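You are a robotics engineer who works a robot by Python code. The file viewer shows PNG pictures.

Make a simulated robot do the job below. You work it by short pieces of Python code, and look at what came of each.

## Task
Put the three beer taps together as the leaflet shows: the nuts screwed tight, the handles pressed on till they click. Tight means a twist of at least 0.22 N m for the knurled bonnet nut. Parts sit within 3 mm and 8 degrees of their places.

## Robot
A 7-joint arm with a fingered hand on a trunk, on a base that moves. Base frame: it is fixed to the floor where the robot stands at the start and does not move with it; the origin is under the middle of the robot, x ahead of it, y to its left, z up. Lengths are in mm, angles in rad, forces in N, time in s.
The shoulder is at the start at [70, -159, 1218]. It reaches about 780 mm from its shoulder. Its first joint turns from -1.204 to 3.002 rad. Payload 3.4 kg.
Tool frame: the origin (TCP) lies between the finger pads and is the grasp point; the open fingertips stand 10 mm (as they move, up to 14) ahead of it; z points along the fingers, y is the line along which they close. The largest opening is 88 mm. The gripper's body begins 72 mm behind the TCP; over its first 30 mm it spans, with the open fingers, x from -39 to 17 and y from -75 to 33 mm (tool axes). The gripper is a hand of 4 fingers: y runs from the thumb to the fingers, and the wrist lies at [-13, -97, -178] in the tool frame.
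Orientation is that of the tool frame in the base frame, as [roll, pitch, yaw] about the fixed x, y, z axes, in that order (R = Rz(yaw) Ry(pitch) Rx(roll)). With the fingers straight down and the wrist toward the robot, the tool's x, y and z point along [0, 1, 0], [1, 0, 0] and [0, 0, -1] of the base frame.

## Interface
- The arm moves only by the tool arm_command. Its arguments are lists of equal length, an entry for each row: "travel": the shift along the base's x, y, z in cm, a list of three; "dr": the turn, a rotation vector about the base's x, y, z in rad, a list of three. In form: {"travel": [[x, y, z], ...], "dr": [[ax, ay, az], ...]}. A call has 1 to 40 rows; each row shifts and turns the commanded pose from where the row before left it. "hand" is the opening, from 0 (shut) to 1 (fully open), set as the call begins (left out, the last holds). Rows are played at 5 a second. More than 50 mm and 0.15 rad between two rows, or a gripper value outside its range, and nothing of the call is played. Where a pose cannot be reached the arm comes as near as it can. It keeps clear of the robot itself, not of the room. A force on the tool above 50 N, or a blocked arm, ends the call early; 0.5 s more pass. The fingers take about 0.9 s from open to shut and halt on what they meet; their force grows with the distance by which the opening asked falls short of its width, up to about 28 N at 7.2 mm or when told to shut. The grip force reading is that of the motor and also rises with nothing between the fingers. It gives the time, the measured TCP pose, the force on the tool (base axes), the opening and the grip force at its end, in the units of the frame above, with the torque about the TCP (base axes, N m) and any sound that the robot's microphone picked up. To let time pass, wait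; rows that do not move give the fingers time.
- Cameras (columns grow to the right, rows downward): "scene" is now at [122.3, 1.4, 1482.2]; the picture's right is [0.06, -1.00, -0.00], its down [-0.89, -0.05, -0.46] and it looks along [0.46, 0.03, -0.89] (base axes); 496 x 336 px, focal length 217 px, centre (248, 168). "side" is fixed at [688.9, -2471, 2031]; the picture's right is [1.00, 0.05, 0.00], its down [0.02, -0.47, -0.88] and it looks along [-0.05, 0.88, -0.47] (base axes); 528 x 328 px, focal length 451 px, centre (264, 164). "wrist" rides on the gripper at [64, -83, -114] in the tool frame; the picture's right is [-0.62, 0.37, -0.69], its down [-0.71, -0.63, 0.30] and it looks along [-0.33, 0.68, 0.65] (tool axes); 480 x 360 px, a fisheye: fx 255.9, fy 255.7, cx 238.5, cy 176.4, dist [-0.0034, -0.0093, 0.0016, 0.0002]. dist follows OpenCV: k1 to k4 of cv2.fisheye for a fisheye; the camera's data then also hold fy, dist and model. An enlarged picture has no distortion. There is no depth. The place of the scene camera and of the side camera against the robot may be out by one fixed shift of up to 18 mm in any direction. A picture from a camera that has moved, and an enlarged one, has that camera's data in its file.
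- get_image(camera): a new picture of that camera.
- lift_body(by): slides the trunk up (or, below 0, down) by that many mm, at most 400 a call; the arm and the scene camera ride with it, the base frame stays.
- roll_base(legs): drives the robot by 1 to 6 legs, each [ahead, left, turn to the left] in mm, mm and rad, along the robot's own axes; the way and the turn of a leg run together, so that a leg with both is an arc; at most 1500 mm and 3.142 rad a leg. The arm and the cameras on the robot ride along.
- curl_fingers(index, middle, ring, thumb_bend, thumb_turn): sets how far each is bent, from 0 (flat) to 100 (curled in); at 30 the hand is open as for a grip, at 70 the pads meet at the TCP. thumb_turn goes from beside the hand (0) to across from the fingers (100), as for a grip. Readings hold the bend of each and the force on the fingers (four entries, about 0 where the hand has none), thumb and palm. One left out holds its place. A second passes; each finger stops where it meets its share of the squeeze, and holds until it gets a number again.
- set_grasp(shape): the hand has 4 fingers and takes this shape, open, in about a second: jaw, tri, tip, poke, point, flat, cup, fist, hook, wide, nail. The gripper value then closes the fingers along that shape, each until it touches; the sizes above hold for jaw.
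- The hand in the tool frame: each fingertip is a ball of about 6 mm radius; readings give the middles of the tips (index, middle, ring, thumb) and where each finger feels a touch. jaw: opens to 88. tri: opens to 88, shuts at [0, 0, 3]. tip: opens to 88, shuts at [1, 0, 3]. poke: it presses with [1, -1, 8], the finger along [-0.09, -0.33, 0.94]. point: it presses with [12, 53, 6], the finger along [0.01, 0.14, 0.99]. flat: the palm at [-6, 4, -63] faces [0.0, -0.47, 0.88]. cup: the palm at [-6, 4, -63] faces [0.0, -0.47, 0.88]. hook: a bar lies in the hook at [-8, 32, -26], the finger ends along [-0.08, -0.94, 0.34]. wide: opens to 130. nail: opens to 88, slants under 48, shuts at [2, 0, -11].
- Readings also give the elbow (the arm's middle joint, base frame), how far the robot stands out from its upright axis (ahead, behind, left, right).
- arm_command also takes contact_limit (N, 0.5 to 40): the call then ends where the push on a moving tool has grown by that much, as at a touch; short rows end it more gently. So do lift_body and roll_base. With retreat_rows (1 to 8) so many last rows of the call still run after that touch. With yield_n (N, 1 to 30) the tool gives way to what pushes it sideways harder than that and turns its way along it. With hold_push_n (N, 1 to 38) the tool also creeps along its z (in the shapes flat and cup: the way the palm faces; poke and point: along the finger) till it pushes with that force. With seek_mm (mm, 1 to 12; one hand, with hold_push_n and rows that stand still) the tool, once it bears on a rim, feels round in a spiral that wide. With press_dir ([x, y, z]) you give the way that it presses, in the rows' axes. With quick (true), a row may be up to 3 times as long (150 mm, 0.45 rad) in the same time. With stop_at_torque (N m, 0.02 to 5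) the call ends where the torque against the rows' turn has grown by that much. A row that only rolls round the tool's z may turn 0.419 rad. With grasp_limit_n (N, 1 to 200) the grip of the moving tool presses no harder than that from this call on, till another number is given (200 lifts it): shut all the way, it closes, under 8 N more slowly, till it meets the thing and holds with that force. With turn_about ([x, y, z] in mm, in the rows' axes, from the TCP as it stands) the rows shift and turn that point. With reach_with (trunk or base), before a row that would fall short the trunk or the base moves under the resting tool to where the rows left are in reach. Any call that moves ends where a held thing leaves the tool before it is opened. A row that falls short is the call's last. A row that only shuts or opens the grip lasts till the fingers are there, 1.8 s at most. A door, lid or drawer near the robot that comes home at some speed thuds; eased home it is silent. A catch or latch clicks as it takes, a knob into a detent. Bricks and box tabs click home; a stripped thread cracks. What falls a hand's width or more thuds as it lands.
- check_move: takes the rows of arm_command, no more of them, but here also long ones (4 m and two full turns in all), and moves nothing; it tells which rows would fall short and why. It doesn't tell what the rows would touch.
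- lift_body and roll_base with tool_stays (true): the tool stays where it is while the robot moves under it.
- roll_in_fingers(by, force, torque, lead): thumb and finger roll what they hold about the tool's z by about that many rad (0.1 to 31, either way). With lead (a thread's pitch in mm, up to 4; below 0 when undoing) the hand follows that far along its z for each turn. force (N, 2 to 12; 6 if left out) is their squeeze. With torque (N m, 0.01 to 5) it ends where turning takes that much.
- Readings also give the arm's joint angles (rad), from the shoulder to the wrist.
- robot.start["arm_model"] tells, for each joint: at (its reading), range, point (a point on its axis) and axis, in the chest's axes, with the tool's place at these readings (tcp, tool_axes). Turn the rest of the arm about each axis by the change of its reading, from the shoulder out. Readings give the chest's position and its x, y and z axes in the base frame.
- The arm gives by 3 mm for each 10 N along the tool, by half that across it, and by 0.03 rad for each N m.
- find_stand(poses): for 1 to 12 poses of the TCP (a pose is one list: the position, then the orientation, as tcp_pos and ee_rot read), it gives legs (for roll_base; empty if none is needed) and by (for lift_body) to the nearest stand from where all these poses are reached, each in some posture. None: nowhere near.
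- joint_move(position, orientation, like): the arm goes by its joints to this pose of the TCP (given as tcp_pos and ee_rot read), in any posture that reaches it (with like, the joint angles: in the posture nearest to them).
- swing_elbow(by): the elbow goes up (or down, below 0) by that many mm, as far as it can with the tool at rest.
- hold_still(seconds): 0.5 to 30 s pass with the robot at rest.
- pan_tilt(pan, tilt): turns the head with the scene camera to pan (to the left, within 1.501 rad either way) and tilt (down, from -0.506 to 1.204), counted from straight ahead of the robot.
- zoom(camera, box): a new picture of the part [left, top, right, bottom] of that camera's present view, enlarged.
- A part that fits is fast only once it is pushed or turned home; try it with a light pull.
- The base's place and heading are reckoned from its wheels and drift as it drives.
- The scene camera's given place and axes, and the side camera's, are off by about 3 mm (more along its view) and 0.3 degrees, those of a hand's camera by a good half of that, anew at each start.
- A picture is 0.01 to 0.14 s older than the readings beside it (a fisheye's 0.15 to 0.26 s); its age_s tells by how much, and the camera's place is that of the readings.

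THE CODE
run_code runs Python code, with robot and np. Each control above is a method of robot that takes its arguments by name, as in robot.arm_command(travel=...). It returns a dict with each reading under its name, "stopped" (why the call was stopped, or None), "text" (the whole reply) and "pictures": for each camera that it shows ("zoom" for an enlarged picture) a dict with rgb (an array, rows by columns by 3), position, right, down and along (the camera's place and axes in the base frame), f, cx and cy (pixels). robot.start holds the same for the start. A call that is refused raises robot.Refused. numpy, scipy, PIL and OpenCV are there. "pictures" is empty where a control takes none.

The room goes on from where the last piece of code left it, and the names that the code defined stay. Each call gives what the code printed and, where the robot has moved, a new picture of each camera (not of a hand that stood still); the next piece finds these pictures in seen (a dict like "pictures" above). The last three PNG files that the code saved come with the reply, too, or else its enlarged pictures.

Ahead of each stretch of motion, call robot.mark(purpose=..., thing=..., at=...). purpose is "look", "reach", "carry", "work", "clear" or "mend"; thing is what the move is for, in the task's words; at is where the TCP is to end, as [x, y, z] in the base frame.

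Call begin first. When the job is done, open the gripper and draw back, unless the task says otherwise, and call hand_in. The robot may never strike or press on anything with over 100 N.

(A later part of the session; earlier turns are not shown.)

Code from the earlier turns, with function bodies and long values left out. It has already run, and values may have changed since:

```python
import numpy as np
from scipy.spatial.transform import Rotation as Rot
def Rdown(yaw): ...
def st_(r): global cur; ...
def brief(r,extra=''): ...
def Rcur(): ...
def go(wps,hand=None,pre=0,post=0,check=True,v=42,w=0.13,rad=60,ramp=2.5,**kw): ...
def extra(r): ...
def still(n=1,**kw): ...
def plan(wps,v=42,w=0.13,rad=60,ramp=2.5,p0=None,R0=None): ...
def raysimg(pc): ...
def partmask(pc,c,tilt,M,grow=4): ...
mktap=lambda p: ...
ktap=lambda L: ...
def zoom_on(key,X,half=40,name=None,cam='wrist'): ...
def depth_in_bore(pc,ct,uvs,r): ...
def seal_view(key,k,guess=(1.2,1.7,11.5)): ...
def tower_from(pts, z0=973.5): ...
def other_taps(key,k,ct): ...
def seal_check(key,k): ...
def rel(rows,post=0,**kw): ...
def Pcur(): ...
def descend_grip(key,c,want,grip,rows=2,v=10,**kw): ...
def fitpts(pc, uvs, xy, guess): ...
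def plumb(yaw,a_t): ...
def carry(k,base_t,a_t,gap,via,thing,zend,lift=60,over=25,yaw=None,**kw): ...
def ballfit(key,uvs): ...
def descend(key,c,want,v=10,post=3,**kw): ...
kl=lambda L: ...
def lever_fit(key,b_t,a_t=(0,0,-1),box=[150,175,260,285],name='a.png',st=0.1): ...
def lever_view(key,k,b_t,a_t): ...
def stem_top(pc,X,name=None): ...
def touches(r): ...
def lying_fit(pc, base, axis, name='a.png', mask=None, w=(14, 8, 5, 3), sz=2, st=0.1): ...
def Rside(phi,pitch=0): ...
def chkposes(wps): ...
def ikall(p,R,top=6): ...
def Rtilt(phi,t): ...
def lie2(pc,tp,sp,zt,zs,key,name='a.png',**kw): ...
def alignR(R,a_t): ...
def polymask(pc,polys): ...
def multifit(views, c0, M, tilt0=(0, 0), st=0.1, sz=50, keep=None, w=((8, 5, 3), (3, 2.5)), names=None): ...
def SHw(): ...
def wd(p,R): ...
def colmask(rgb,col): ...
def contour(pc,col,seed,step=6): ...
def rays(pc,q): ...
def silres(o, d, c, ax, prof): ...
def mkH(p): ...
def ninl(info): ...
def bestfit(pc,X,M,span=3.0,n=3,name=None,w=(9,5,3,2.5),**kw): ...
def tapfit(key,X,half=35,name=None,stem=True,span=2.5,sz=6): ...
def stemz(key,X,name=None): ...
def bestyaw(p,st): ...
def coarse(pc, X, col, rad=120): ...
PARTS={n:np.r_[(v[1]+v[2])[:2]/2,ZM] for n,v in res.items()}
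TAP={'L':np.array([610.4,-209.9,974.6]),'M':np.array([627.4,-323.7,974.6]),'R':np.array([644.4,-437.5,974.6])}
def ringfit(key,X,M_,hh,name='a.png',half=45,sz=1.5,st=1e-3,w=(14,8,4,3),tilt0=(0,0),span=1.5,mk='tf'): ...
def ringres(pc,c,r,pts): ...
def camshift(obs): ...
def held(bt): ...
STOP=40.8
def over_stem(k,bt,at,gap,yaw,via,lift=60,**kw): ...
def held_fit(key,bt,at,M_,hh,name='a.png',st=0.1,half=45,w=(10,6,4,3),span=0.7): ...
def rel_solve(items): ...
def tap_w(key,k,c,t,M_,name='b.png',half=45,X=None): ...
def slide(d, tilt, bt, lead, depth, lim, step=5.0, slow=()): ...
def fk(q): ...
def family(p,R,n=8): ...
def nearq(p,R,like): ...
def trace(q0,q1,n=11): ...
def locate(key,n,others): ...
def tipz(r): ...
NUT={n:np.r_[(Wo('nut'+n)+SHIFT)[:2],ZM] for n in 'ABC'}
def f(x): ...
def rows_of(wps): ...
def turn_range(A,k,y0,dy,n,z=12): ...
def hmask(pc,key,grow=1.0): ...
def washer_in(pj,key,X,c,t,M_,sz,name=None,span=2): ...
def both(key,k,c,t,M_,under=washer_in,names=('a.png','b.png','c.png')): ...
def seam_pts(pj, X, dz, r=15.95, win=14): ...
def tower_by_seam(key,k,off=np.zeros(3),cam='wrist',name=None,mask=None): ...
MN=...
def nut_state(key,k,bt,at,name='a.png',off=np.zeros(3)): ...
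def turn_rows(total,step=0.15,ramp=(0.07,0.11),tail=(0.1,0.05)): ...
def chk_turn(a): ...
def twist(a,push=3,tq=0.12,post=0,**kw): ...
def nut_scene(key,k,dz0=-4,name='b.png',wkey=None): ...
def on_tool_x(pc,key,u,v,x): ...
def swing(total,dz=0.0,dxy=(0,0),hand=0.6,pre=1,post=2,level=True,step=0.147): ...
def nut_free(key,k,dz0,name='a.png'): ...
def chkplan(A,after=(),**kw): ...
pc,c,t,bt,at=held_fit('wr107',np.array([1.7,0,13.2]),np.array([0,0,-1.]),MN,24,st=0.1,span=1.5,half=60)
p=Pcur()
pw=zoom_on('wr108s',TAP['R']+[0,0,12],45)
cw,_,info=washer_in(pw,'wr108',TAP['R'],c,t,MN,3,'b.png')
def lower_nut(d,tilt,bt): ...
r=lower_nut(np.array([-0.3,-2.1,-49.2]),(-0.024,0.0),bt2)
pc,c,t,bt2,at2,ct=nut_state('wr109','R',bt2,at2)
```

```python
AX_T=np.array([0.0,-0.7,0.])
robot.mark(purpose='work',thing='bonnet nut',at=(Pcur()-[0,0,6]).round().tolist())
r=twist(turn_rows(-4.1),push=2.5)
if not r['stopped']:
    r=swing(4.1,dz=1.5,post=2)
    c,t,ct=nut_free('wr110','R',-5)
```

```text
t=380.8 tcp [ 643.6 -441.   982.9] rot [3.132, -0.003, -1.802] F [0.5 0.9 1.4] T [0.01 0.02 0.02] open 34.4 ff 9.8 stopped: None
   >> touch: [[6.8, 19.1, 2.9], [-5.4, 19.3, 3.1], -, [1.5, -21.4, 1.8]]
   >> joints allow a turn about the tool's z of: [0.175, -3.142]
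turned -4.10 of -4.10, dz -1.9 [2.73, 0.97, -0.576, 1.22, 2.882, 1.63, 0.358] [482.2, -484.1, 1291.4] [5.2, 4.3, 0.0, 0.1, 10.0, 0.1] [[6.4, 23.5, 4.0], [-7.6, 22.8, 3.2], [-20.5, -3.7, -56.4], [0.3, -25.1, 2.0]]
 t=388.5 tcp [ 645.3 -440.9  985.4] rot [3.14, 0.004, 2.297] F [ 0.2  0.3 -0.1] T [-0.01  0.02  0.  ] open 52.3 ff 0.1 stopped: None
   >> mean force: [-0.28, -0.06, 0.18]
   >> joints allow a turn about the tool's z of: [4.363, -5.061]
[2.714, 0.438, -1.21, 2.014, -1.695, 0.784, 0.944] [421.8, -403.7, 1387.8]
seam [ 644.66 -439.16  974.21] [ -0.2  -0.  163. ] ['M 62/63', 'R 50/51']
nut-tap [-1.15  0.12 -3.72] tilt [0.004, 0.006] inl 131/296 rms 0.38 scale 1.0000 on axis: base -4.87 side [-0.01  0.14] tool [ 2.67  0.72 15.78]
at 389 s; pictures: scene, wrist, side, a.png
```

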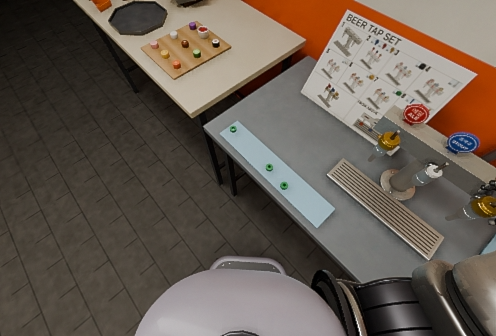

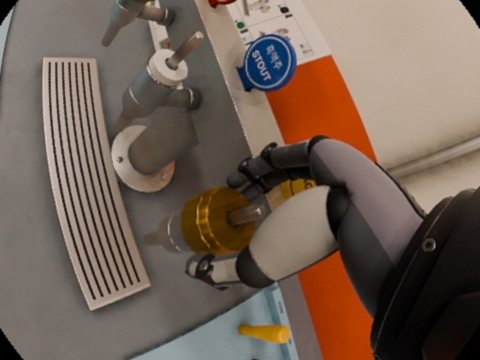

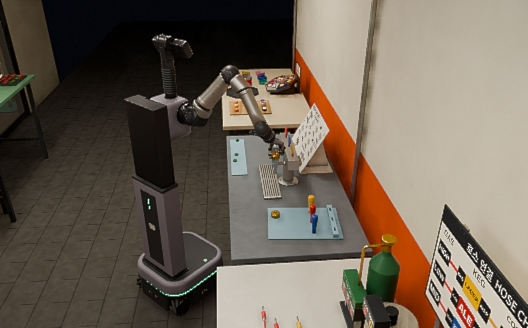

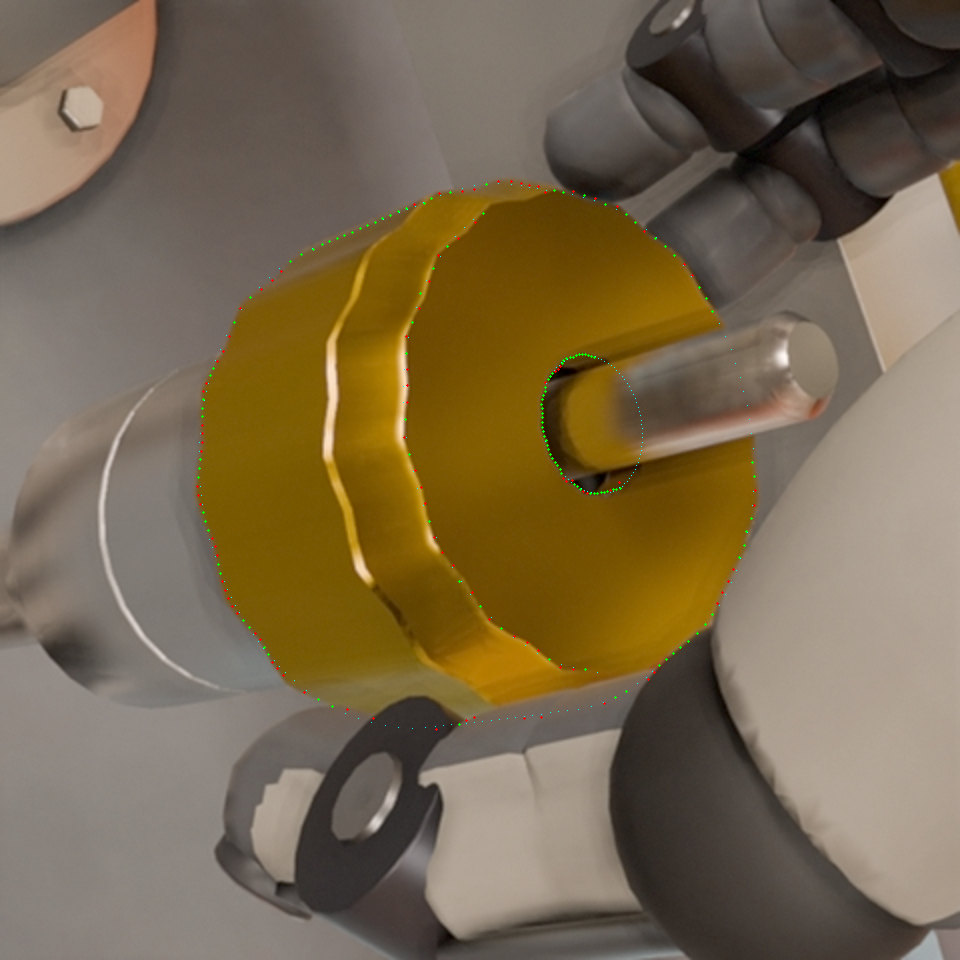

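```python
tot=4.1
for i in range(3):
    r=twist([0]+turn_rows(-4.1),push=1.5,hand=0,grasp_limit_n=9)
    if r['stopped']: break
    tot+=4.1
    r=swing(4.1,dz=1.0,post=2 if i==2 else 0)
print(tot)
if not r['stopped']: c,t,ct=nut_free('wr111','R',-8.8)
```

```text
t=396.6 tcp [ 644.4 -441.2  984.3] rot [3.137, 0.0, -1.801] F [-0.8  2.2  2. ] T [0.03 0.01 0.02] open 35.3 ff 9.2 stopped: None
   >> touch: [[6.9, 19.8, 2.7], [-6.5, 19.0, 3.6], -, [-0.4, -20.8, 2.7]]
   >> joints allow a turn about the tool's z of: [0.349, -6.283]
turned -4.10 of -4.10, dz -1.1 [2.133, 0.541, -1.044, 1.223, 0.586, -1.717, 2.92] [494.7, -344.3, 1279.3] [4.7, 4.8, 0.0, 0.1, 7.0, 0.0] [[6.7, 23.4, 3.2], [-7.7, 22.6, 2.9], [-20.6, -4.1, -54.5], [0.4, -25.4, 3.0]]
 t=404.1 tcp [ 645.6 -441.8  982.1] rot [-3.135, 0.003, 2.302] F [-0.2  0.4 -0.2] T [ 0.03 -0.02 -0.01] open 52.8 ff 0.0 stopped: None
   >> joints allow a turn about the tool's z of: [4.363, -5.061]
[2.606, 0.41, -1.223, 2.011, -1.623, 0.876, 0.93] [433.1, -377.7, 1377.1]
 t=412.4 tcp [ 643.9 -438.1  981.5] rot [3.136, 0.005, -1.803] F [1.3 3.  0.4] T [ 0.   -0.01  0.03] open 34.0 ff 9.4 stopped: None
   >> touch: [[7.5, 19.1, 2.8], [-5.7, 17.4, 4.6], -, [0.9, -20.9, 2.1]]
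   >> joints allow a turn about the tool's z of: [0.349, -6.283]
turned -4.11 of -4.10, dz -0.6 [2.176, 0.56, -1.005, 1.234, 0.536, -1.688, 2.955] [491.2, -352.8, 1283.2] [4.4, 3.7, 0.0, 0.0, 8.8, 0.0] [[8.1, 23.3, 3.6], [-7.5, 21.1, 3.7], [-21.1, -4.1, -55.3], [0.8, -25.0, 1.6]]
 t=419.9 tcp [ 645.6 -441.8  981.8] rot [-3.135, -0.004, 2.3] F [-0.4 -0.2 -0.4] T [0.01 0.02 0.02] open 53.0 ff 0.1 stopped: None
   >> joints allow a turn about the tool's z of: [4.363, -5.061]
[2.62, 0.421, -1.22, 2.005, -1.641, 0.866, 0.939] [433.5, -385.6, 1377.1]
 t=427.7 tcp [ 643.8 -440.5  978.2] rot [-3.138, -0.004, -1.797] F [0.5 1.9 2.1] T [-0.02  0.02  0.05] open 35.5 ff 9.1 stopped: None
   >> touch: [[4.6, 19.8, 3.5], [-7.3, 19.5, 3.2], -, [-0.9, -20.8, 2.1]]
   >> joints allow a turn about the tool's z of: [0.349, -6.283]
turned -4.10 of -4.10, dz -3.6 [2.173, 0.557, -1.004, 1.239, 0.531, -1.676, 2.953] [494.7, -353.5, 1283.9] [4.0, 4.2, 0.1, 0.0, 8.1, 0.0] [[6.4, 23.1, 3.2], [-7.3, 22.6, 2.8], [-21.2, -2.8, -55.3], [0.5, -25.2, 1.7]]
 t=435.3 tcp [ 644.9 -441.5  978.3] rot [-3.137, 0.0, 2.3] F [-0.9 -0.3  0.5] T [0.02 0.   0.  ] open 51.5 ff 0.1 stopped: None
   >> mean force: [-0.15, 0.18, 0.03]
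   >> joints allow a turn about the tool's z of: [4.363, -5.061]
[2.653, 0.44, -1.211, 2.009, -1.653, 0.827, 0.925] [430.2, -392.0, 1378.5]
16.4
seam [ 645.49 -437.47  975.38] [ -0.5  -0.  160.2] ['M 59/64', 'R 65/65']
nut-tap [-1.49 -0.05 -7.52] tilt [0.002, 0.01] inl 114/301 rms 0.41 scale 1.0000 on axis: base -8.95 side [-0.    0.03] tool [ 3.32  1.97 11.47]
at 435 s; pictures: scene, wrist, side, a.png
```

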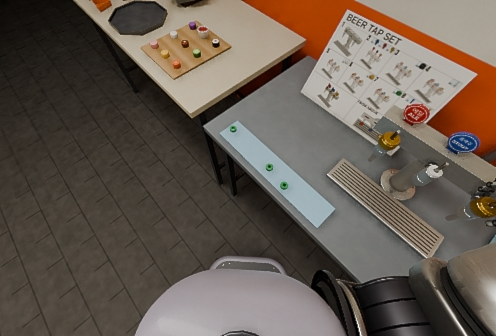

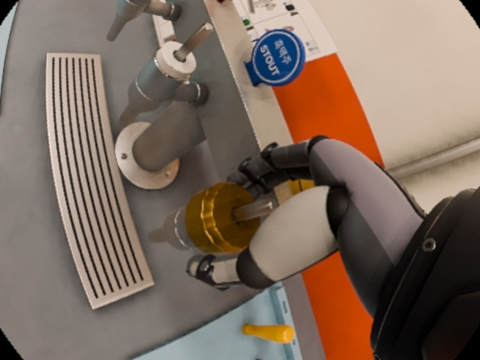

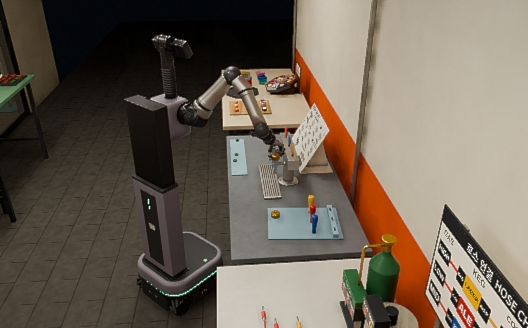

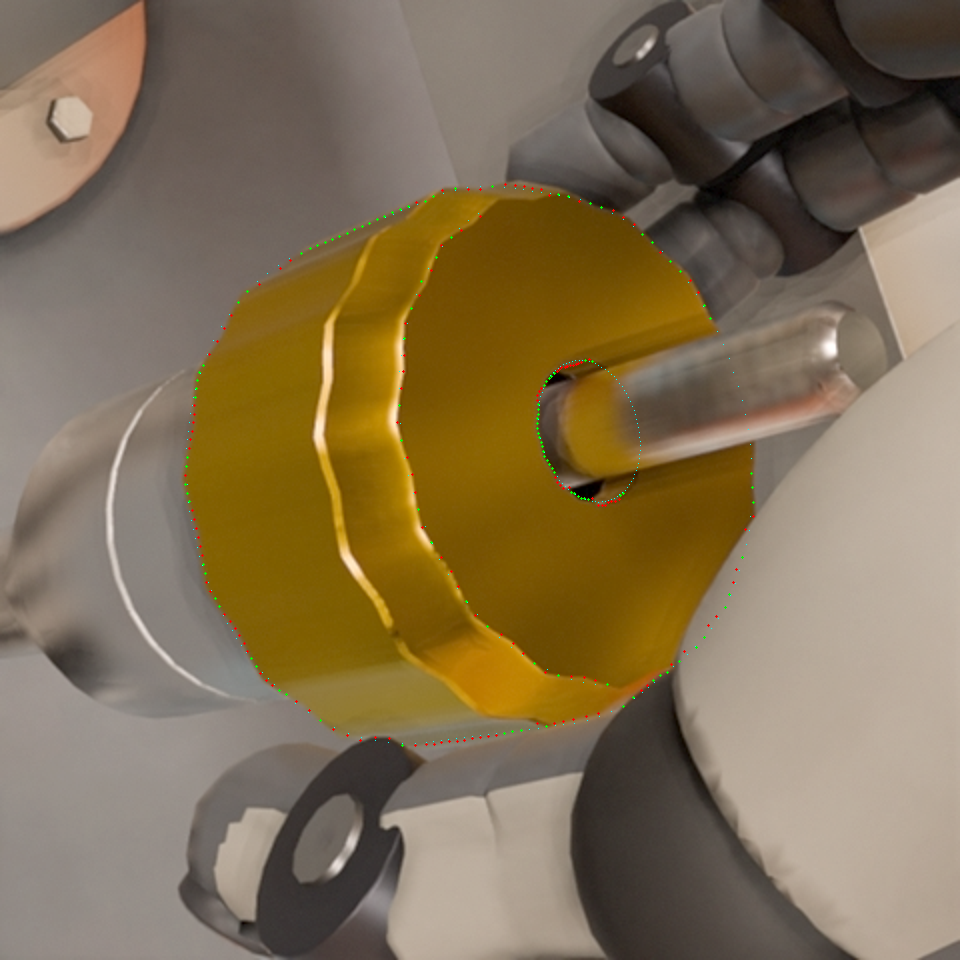

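```python
def twist(a,push=3,tq=0.12,post=0,shift=None,**kw):
    a=list(a)+[0]*post; tr=[[0,0,0]]*len(a)
    if shift is not None: a=[0]+a; tr=[(np.array(shift)/10).tolist()]+tr
    t=chk_turn(a)
    if 'every row' not in t: raise RuntimeError(t)
    y0=cur['ee_rot'][2]; z0=cur['tcp_pos'][2]; ab=Rcur().apply(AX_T)
    if push: kw['hold_push_n']=push
    if tq: kw['stop_at_torque']=tq
    r=st_(robot.arm_command(travel=tr,dr=[[0,0,float(x)] for x in a],turn_about=ab.tolist(),**kw)); brief(r); extra(r)
    dy=(r['ee_rot'][2]-y0-sum(a)/2+np.pi)%(2*np.pi)-np.pi+sum(a)/2
    print('turned %.2f of %.2f, dz %.1f'%(dy,sum(a),r['tcp_pos'][2]-z0),r['joint angles'],r['elbow'],r['finger forces'],r.get('heard')); return r
r=twist([0,0,0]+turn_rows(-3.7,step=0.12),push=1.5,shift=[1.0,1.3,0.8],hand=0,grasp_limit_n=9)
```

```text
t=442.2 tcp [ 642.8 -439.6  977.2] rot [-3.138, 0.003, -0.666] F [-1.2  0.1  0.3] T [ 0.   -0.01  0.13] open 33.8 ff 8.5 stopped: stopped in row 32: the torque grew by the amount asked; the commanded pose is now the measured one
   >> touch: [[6.5, 20.6, 3.6], [-5.8, 19.2, 2.9], -, [-0.2, -20.9, 2.8]]
   >> joints allow a turn about the tool's z of: [1.571, -6.283]
   >> stopped in row 32: the torque grew by the amount asked; the commanded pose is now the measured one
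turned -2.97 of -3.70, dz -1.1 [2.197, 0.271, -0.923, 1.524, 0.099, -1.239, 2.175] [454.1, -285.0, 1312.5] [6.0, 3.8, 0.1, 0.0, 9.1, 0.0] None
at 442 s; pictures: scene, wrist, side
```

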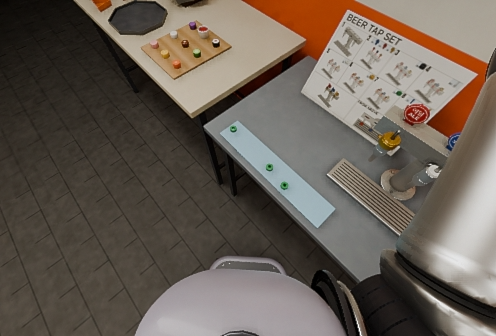

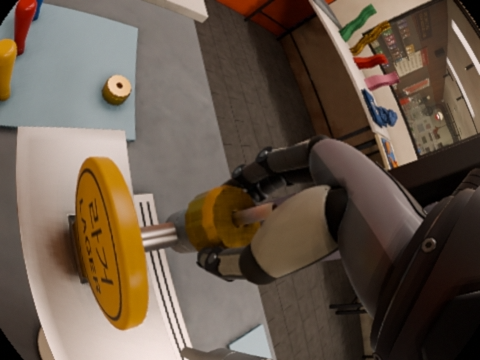

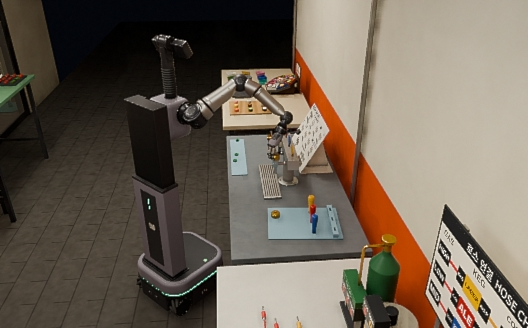

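```python
r=twist([0,0]+[-0.03]*6,push=0,tq=0.24,hand=0,grasp_limit_n=16,post=2)
```

```text
t=445.8 tcp [ 643.3 -439.4  977.2] rot [-3.141, 0.004, -0.836] F [-1.8  0.5  0.2] T [0.04 0.04 0.38] open 31.5 ff 16.0 stopped: None
   >> mean force: [-1.54, -0.48, -0.22]
   >> touch: [[7.0, 19.8, 3.5], [-7.0, 19.1, 4.3], -, [-0.7, -20.9, 2.2]]
   >> joints allow a turn about the tool's z of: [1.222, -6.283]
turned -0.17 of -0.18, dz 0.0 [2.169, 0.314, -0.939, 1.449, 0.164, -1.349, 2.276] [461.5, -291.4, 1301.7] [9.9, 6.9, 0.0, 0.1, 17.6, 0.0] None
at 446 s; pictures: scene, wrist, side
```

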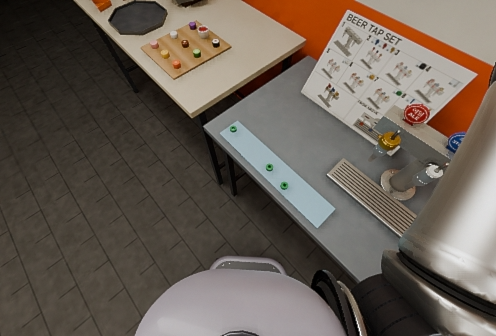

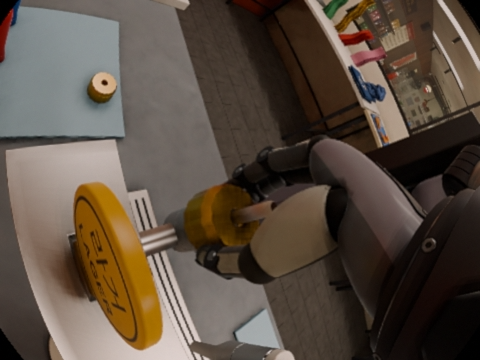

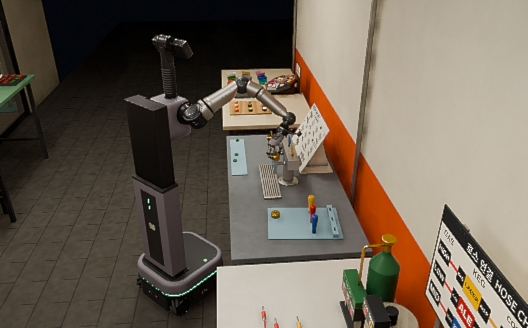

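```python
X=NUT['A']; p=Pcur()
for y1,yw in ((0.0,0.6),(0.3,1.0),(0.5,1.3),(-0.3,0.2)):
    A=[(p+[0,0,72],Rcur()),((640,-560,1040),y1),(X+[-3,10,130],yw),(X+[0,0,46],yw)]
    for y0 in (2.3,):
        B=[(X+[0,0,14],yw),(X+[0,0,110],yw),((640,-540,1050),(yw+y0)/2),(TAP['M']+[3,-40,95],y0),(TAP['M']+[0,0,12],y0)]
        print(y1,yw,chkplan(A,rad=40),'|',turn_range(A+B,'M',y0,-0.4,16,z=6))
```

```text
0.0 0.6 ok 17 rows | (-2.1, '(row 21: joint 1, 5 at its end (1 is at the shoulder); short')
0.3 1.0 ok 20 rows | (-1.7, '(row 20: joint 6, 7 at its end (1 is at the shoulder); short')
0.5 1.3 ok 23 rows | (-2.1, '(row 21: joint 1, 5 at its end (1 is at the shoulder); short')
-0.3 0.2 ok 15 rows | (-2.1, '(row 21: joint 1, 5 at its end (1 is at the shoulder); short')
at 446 s; pictures: scene, wrist, side
```

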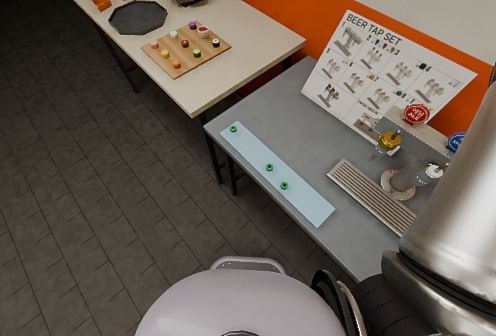

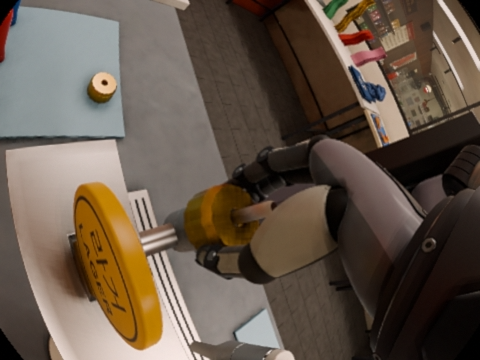

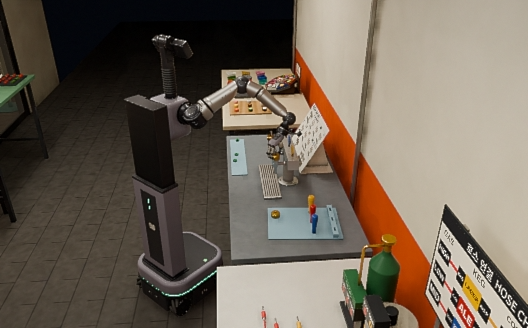

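```python
import inspect
print(NUT,TAP,PARTS)
print(Pcur(),Rcur())
```

```text
{'A': array([ 656.56, -665.16,  767.49]), 'B': array([ 678.6 , -757.14,  767.49]), 'C': array([ 751.3 , -679.21,  767.49])} {'L': array([ 610.4, -209.9,  974.6]), 'M': array([ 627.4, -323.7,  974.6]), 'R': array([ 644.4, -437.5,  974.6])} {'g1': array([375.53, 175.27, 767.5 ]), 'w1': array([398.15, 122.36, 767.5 ]), 'w2': array([408.52,  45.45, 767.5 ]), 'g2': array([392.87, -29.49, 767.5 ]), 'g3': array([ 393.58, -110.18,  767.5 ]), 'w3': array([ 440.59, -168.36,  767.5 ])}
[ 643.74 -438.83  977.72] Rotation.from_matrix(array([[ 0.67, -0.74, -0.  ],
                            [-0.74, -0.67,  0.  ],
                            [-0.  , -0.  , -1.  ]]))
at 446 s; pictures: none, as the robot has not moved
```

```python
robot.mark(purpose='clear',thing='bonnet nut of the right tap',at=(Pcur()+[0,0,72]).tolist())
r=still(1,hand=0.65)
p=Pcur(); X=NUT['A']
A=[(p+[0,0,72],Rcur()),((640,-560,1040),0.0),(X+[-3,10,130],0.6),(X+[0,0,46],0.6)]
print(chkplan(A,rad=40))
robot.mark(purpose='reach',thing='third bonnet nut',at=(X+[0,0,13]).tolist())
r=go(A,rad=40,post=3)
print(r['joint angles'],r['elbow'])
pc,c,t=ringfit('nA',X,MN,24,sz=3,span=2.2,half=55)
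```

```text
t=447.8 tcp [ 643.9 -441.2  977.2] rot [-3.141, 0.004, -0.847] F [-1.4  0.2 -0.3] T [-0.04 -0.02 -0.01] open 58.3 ff 0.1 stopped: None
   >> mean force: [-0.36, -0.03, -0.23]
   >> joints allow a turn about the tool's z of: [1.396, -6.283]
ok 17 rows
rows 20 t=451.9 tcp [ 657.1 -665.1  813.1] rot [-3.139, 0.001, 0.599] F [ 0.1  0.3 -0.4] T [-0.01  0.   -0.02] open 58.3 ff 0.0 stopped: None
   >> mean force: [-0.14, -0.16, -0.13]
   >> joints allow a turn about the tool's z of: [1.745, -2.094]
[2.012, 0.887, -0.958, 1.637, -0.44, 0.199, 1.365] [514.9, -423.0, 1220.8]
nA [ 658.87 -666.68  769.79] tilt [0.0, -0.0] inl 165/280 rms 0.37 scale 1.0000 tool [ 0.77  2.32 44.15]
at 452 s; pictures: scene, wrist, side, a.png
```

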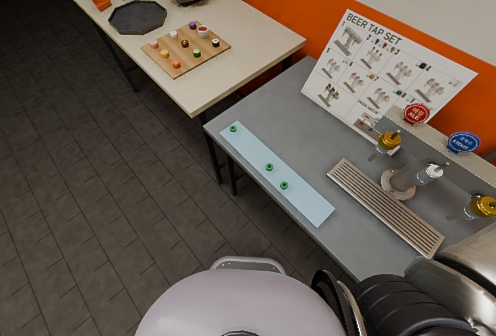

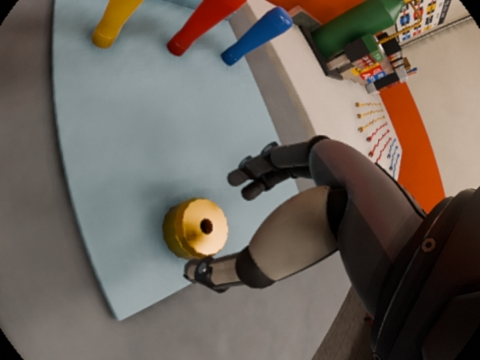

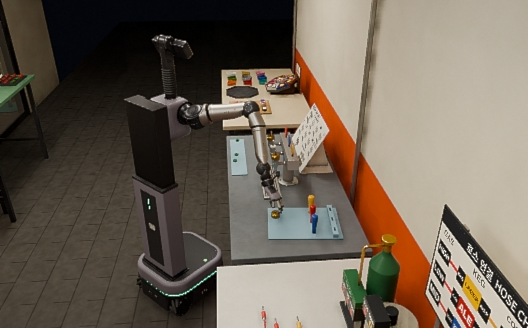

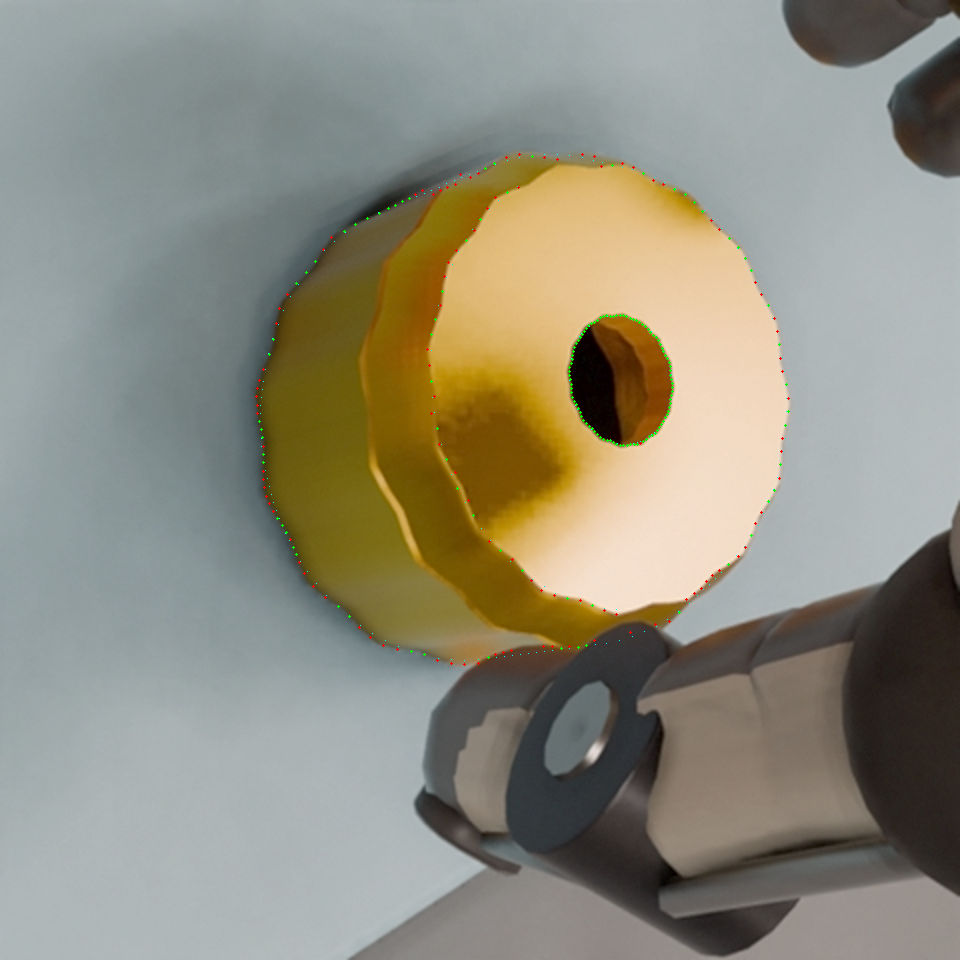

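```python
r=descend('nA',c,(1.7,0.3,13.2),post=0,v=14)
r=still(1,hand=0,grasp_limit_n=10)
print(r['finger forces'])
pc,c,t,bt,at=held_fit('hA',np.array([1.7,0.3,13.2]),np.array([0,0,-1.]),MN,24,half=60)
print(bt,at)
```

```text
[  0.32  -2.2  -30.95] t=453.1 tcp [ 656.5 -668.4  782.4] rot [-3.139, 0.001, 0.599] F [-0.6  0.4 -0.1] T [-0.07  0.03  0.  ] open 58.3 ff 0.1 stopped: None
 t=454.9 tcp [ 656.6 -668.4  782. ] rot [-3.139, 0.001, 0.599] F [ 0.3 -0.3  0.2] T [-0.02  0.05  0.  ] open 35.0 ff 9.9 stopped: None
   >> mean force: [-0.2, -0.02, 0.11]
   >> touch: [[7.2, 18.5, 2.6], [-5.9, 18.6, 3.6], -, [-0.1, -22.5, 2.5]]
   >> joints allow a turn about the tool's z of: [1.571, -1.92]
[5.3, 4.8, 0.0, 0.1, 9.9, 0.0]
hA [ 658.57 -666.99  770.26] tilt [0.0, -0.015] inl 143/298 rms 0.40 scale 1.0000 tool [ 3.27  0.15 13.39]
[ 3.27  0.15 13.39] [-0.01 -0.01 -1.  ]
at 455 s; pictures: scene, wrist, side, a.png
```

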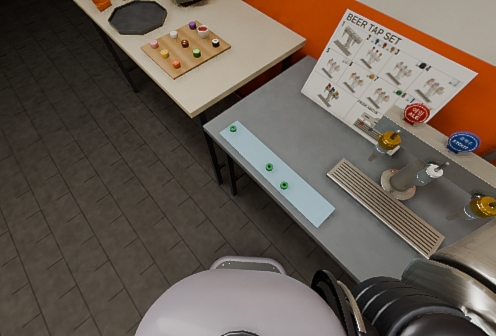

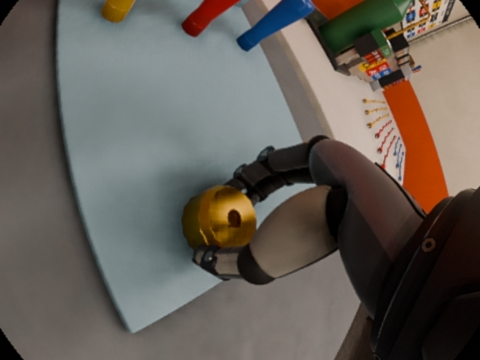

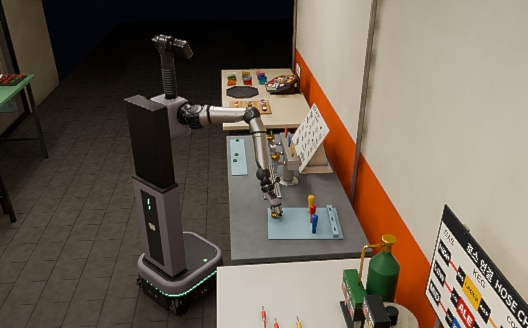

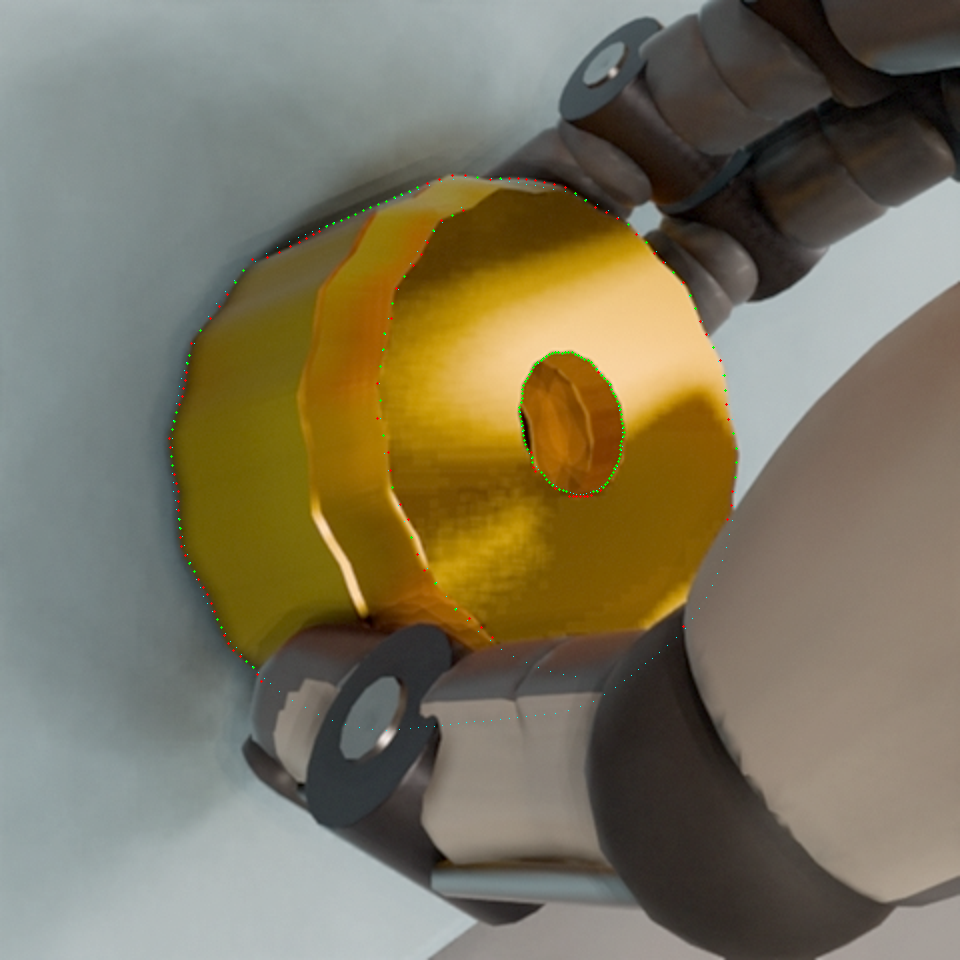

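```python
k='M'
Rg=alignR(Rot.from_matrix(Rdown(2.3)),at); h=TAP[k]+[0,0,STOP+9]-Rg.apply(bt); p=Pcur()
via=[((640,-540,1055),None),(TAP['M']+[3,-40,95],None)]
A=[(p+[0,0,95],Rcur())]+via+[(h+[0,0,22],Rg),(h,Rg)]
print(chkplan(A,rad=70))
tr,dr=plan(A,rad=70); Q=p+np.cumsum(np.array(tr)*10,axis=0); print(Q.round(0))
print(turn_range(A,k,2.3,-0.3,16))
```

```text
ok 19 rows
[[ 656. -668.  796.]
 [ 656. -668.  823.]
 [ 656. -663.  862.]
 [ 654. -649.  899.]
 [ 651. -630.  930.]
 [ 649. -612.  956.]
 [ 647. -593.  981.]
 [ 644. -575. 1007.]
 [ 642. -554. 1028.]
 [ 640. -530. 1044.]
 [ 638. -503. 1055.]
 [ 636. -473. 1060.]
 [ 635. -441. 1063.]
 [ 633. -410. 1066.]
 [ 631. -378. 1067.]
 [ 630. -347. 1065.]
 [ 629. -328. 1055.]
 [ 629. -326. 1042.]
 [ 629. -326. 1038.]]
numpy/linalg/_linalg.py:2431: RuntimeWarning: invalid value encountered in det
  r = _umath_linalg.det(a, signature=signature)
Traceback (most recent call last):
  File "code201", line 7, in <module>
    print(turn_range(A,k,2.3,-0.3,16))
          ~~~~~~~~~~^^^^^^^^^^^^^^^^^
  File "code166", line 17, in turn_range
    t=chkposes(A+[(TAP[k]+[0,0,z],y0+dy*(i+1)) for i in range(n)])
  File "code95", line 9, in chkposes
    R=R if isinstance(R,Rot) else Rot.from_matrix(Rdown(R))
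                                  ~~~~~~~~~~~~~~~^^^^^^^^^^
numpy.linalg.LinAlgError: SVD did not converge
at 455 s; pictures: scene, wrist, side
```

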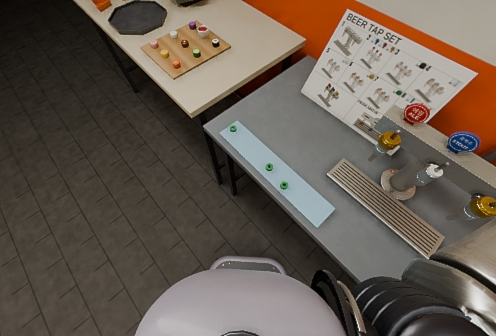

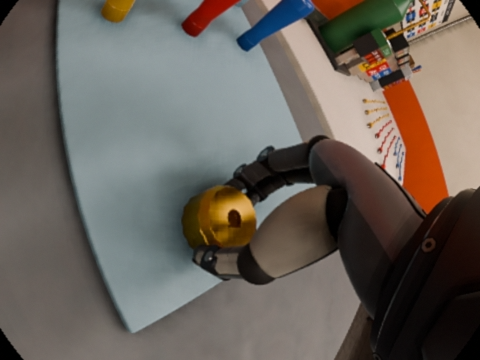

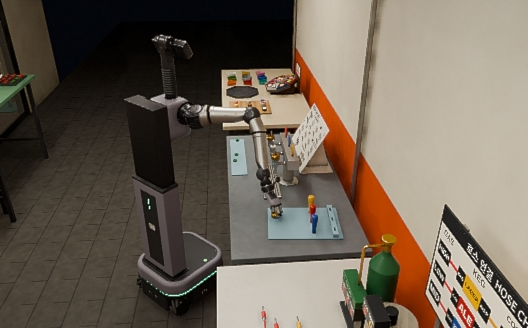

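```python
A2=[(p+[0,0,95],Rcur()),((640,-540,1055),1.45),(TAP['M']+[3,-40,95],2.15),(h+[0,0,22],Rg),(h,Rg)]
print(turn_range(A2,k,2.3,-0.3,16))
robot.mark(purpose='carry',thing='bonnet nut for the middle tap',at=(TAP[k]+[0,0,10]).tolist())
r=over_stem(k,bt,at,9,2.3,via,lift=95,rad=70); print(r['joint angles'],r['elbow'])
pc,c,t,bt,at=held_fit('hA2',bt,at,MN,24,half=60)
ct=tower_by_seam('hA2',k,name='b.png'); d=ct-c; print('d',d,t)
```

```text
(-1.9, '(row 20: joint 6, 7 at its end (1 is at the shoulder); short')
rows 22 t=459.5 tcp [ 630.9 -326.  1038.4] rot [-3.133, 0.01, 2.299] F [ 0.5  1.3 -1. ] T [-0.01  0.   -0.01] open 33.0 ff 9.8 stopped: None
   >> mean force: [-0.03, 0.05, -1.36]
   >> touch: [[7.9, 18.7, 4.3], [-7.0, 18.5, 2.6], -, [0.4, -20.5, 2.8]]
   >> joints allow a turn about the tool's z of: [0.873, -4.363]
[2.615, 0.019, -1.035, 2.138, -1.604, 0.792, 1.243] [355.3, -299.9, 1403.8]
hA2 [ 627.24 -323.15 1024.97] tilt [-0.028, -0.013] inl 147/297 rms 0.41 scale 1.0000 tool [ 3.17  0.24 14.83]
seam [ 627.39 -324.9   975.48] [ -0.1  -0.  148.9] ['L 50/55', 'M 55/59']
d [  0.14  -1.75 -49.49] [-0.03 -0.01]
at 460 s; pictures: scene, wrist, side, a.png, b.png
```

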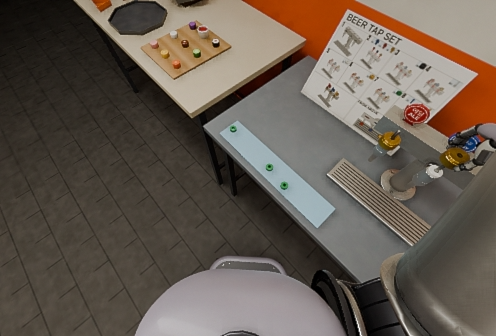

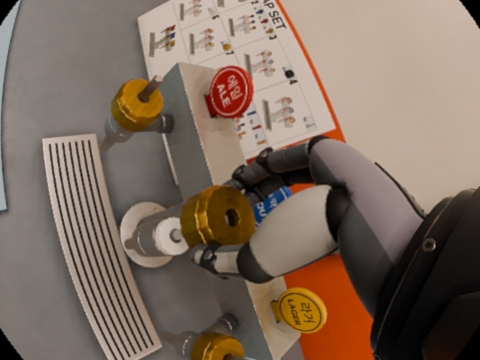

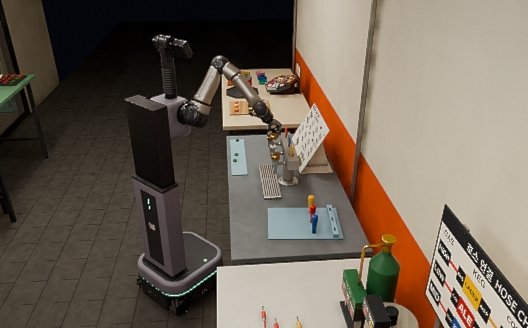

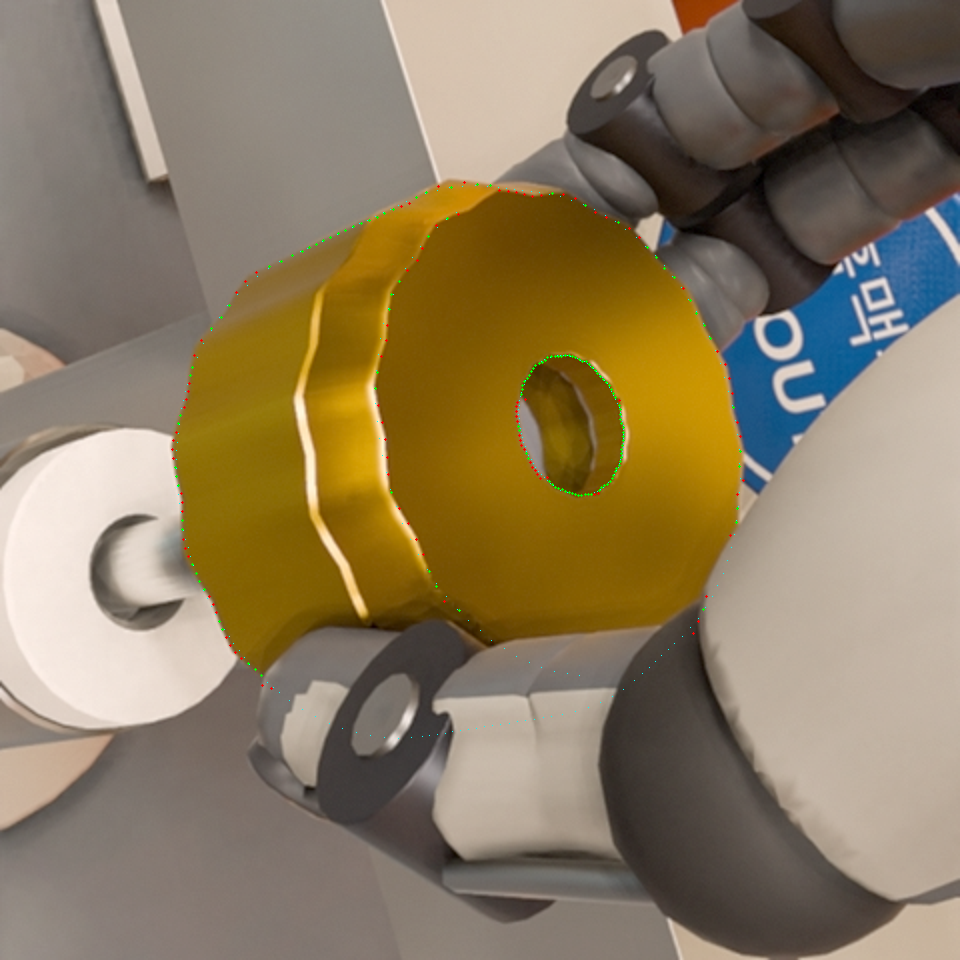

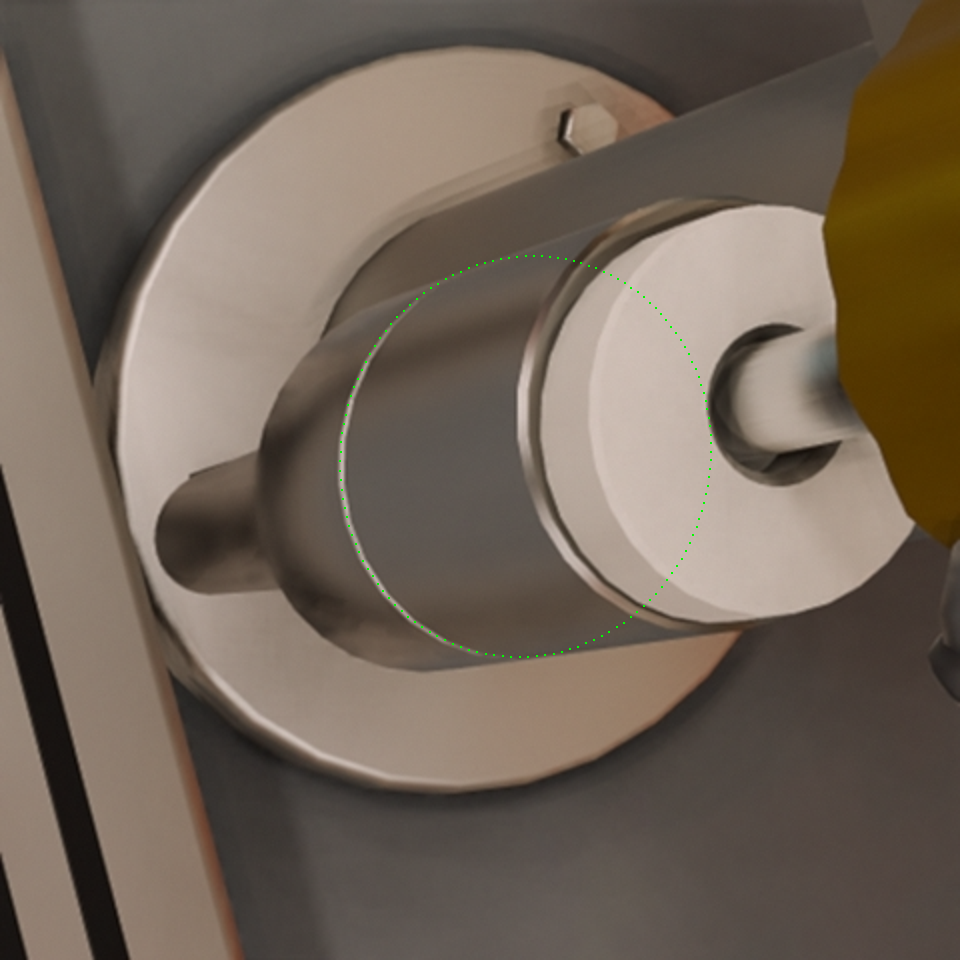

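```python
res=[]
for i,(b0,a0) in enumerate([([3.27,0.15,13.39],[-0.01,-0.01,-1]),([2.5,0.5,13.2],[0,0,-1]),([3.0,0.3,14.0],[0,0,-1]),([3.3,0,14.8],at)]):
    pc,c_,t_,b_,a_=held_fit('hA2',np.array(b0,float),np.array(a0,float)/np.linalg.norm(a0),MN,24,half=60,name=None,st=0.03)
    ct_=tower_by_seam('hA2',k); res.append(np.r_[ct_-c_,t_,b_])
res=np.array(res); print(res.round(3)); m_=np.median(res,axis=0); print(m_.round(3))
```

```text
hA2 [ 627.25 -323.13 1024.98] tilt [-0.028, -0.014] inl 146/298 rms 0.41 scale 1.0000 tool [ 3.17  0.25 14.82]
seam [ 627.38 -324.9   975.5 ] [ -0.1  -0.  148.9] ['L 50/58', 'M 55/59']
hA2 [ 627.22 -323.21 1025.11] tilt [-0.03, -0.016] inl 142/298 rms 0.40 scale 1.0000 tool [ 3.13  0.18 14.7 ]
seam [ 627.39 -324.91  975.49] [ -0.1  -0.  148.9] ['L 50/55', 'M 55/59']
hA2 [ 627.24 -323.21 1025.08] tilt [-0.029, -0.016] inl 143/298 rms 0.41 scale 1.0000 tool [ 3.12  0.2  14.72]
seam [ 627.38 -324.91  975.5 ] [ -0.1  -0.  148.9] ['L 50/57', 'M 55/59']
hA2 [ 627.2  -323.22 1025.1 ] tilt [-0.029, -0.013] inl 143/298 rms 0.41 scale 1.0000 tool [ 3.14  0.15 14.7 ]
seam [ 627.38 -324.9   975.48] [ -0.1  -0.  148.9] ['L 50/59', 'M 55/59']
[[  0.13  -1.77 -49.49  -0.03  -0.01   3.17   0.25  14.81]
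 [  0.17  -1.7  -49.62  -0.03  -0.02   3.13   0.18  14.7 ]
 [  0.14  -1.7  -49.58  -0.03  -0.02   3.12   0.2   14.72]
 [  0.18  -1.67 -49.62  -0.03  -0.01   3.14   0.15  14.7 ]]
[  0.15  -1.7  -49.6   -0.03  -0.01   3.14   0.19  14.71]
at 460 s; pictures: 1398_zoom.png, 1402_zoom.png, 1405_zoom.png
```

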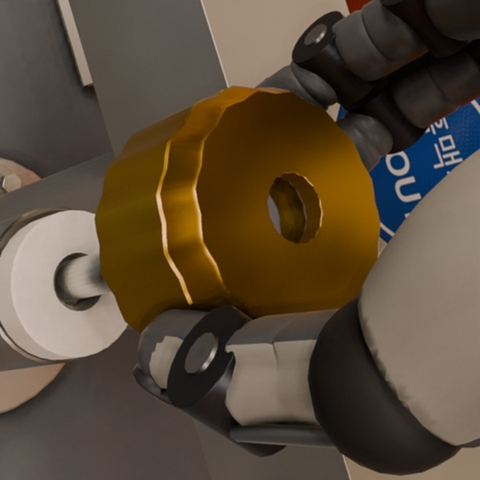

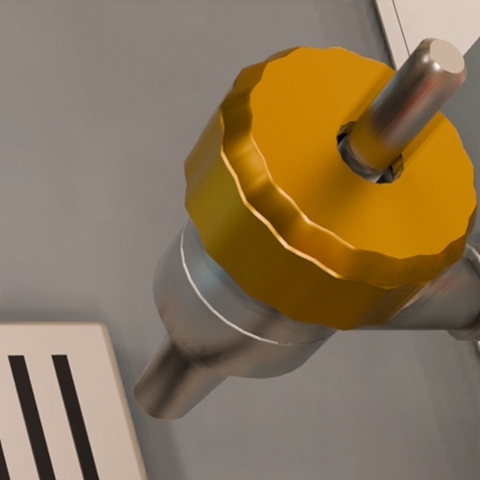

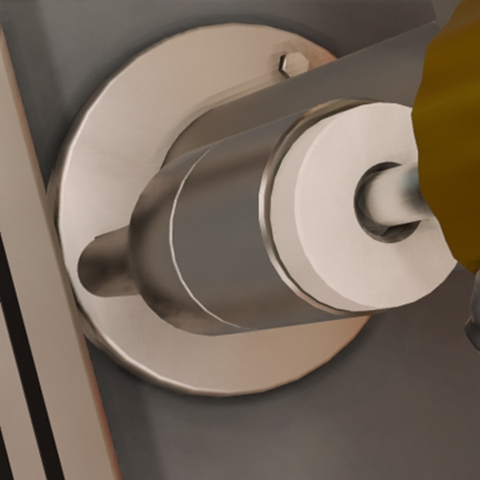

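```python
d=m_[:3]; tl=m_[3:5]*0.75; bt=m_[5:]
r=lower_nut(d,tl,bt)
print(r['joint angles'],r['finger forces'])
pc,c,t,bt,at=held_fit('hA3',bt,at,MN,24,half=60)
ct=tower_by_seam('hA3',k); print('nut-tap',c-ct,t,AX_T)
```

```text
t=463.0 tcp [ 630.2 -326.4  985.2] rot [-3.14, -0.01, 2.296] F [0.7 0.5 0.8] T [ 0.03 -0.05 -0.02] open 32.9 ff 10.0 stopped: stopped in row 15: the force on the tool changed by as much as was asked; the commanded pose now lies on the row's line, as far along as the tool got
   >> touch: [[7.3, 19.0, 4.1], [-6.2, 16.9, 2.6], -, [0.5, -21.9, 2.9]]
   >> joints allow a turn about the tool's z of: [4.189, -5.411]
   >> stopped in row 15: the force on the tool changed by as much as was asked; the commanded pose now lies on the row's line, as far along as the tool got
went down 53.2 rim at 49.6
[2.539, 0.155, -0.963, 2.143, -1.414, 0.757, 1.025] [5.0, 5.1, 0.1, 0.0, 9.9, 0.0]
hA3 [ 627.12 -325.46  971.53] tilt [-0.014, 0.011] inl 112/299 rms 0.37 scale 1.0000 tool [ 3.47 -0.45 14.84]
seam [ 627.9  -324.99  974.53] [ -0.4  -0.  150.4] ['L 57/61', 'M 55/57']
nut-tap [-0.78 -0.47 -3.  ] [-0.01  0.01] [ 0.  -0.7  0. ]
at 463 s; pictures: scene, wrist, side, a.png
```

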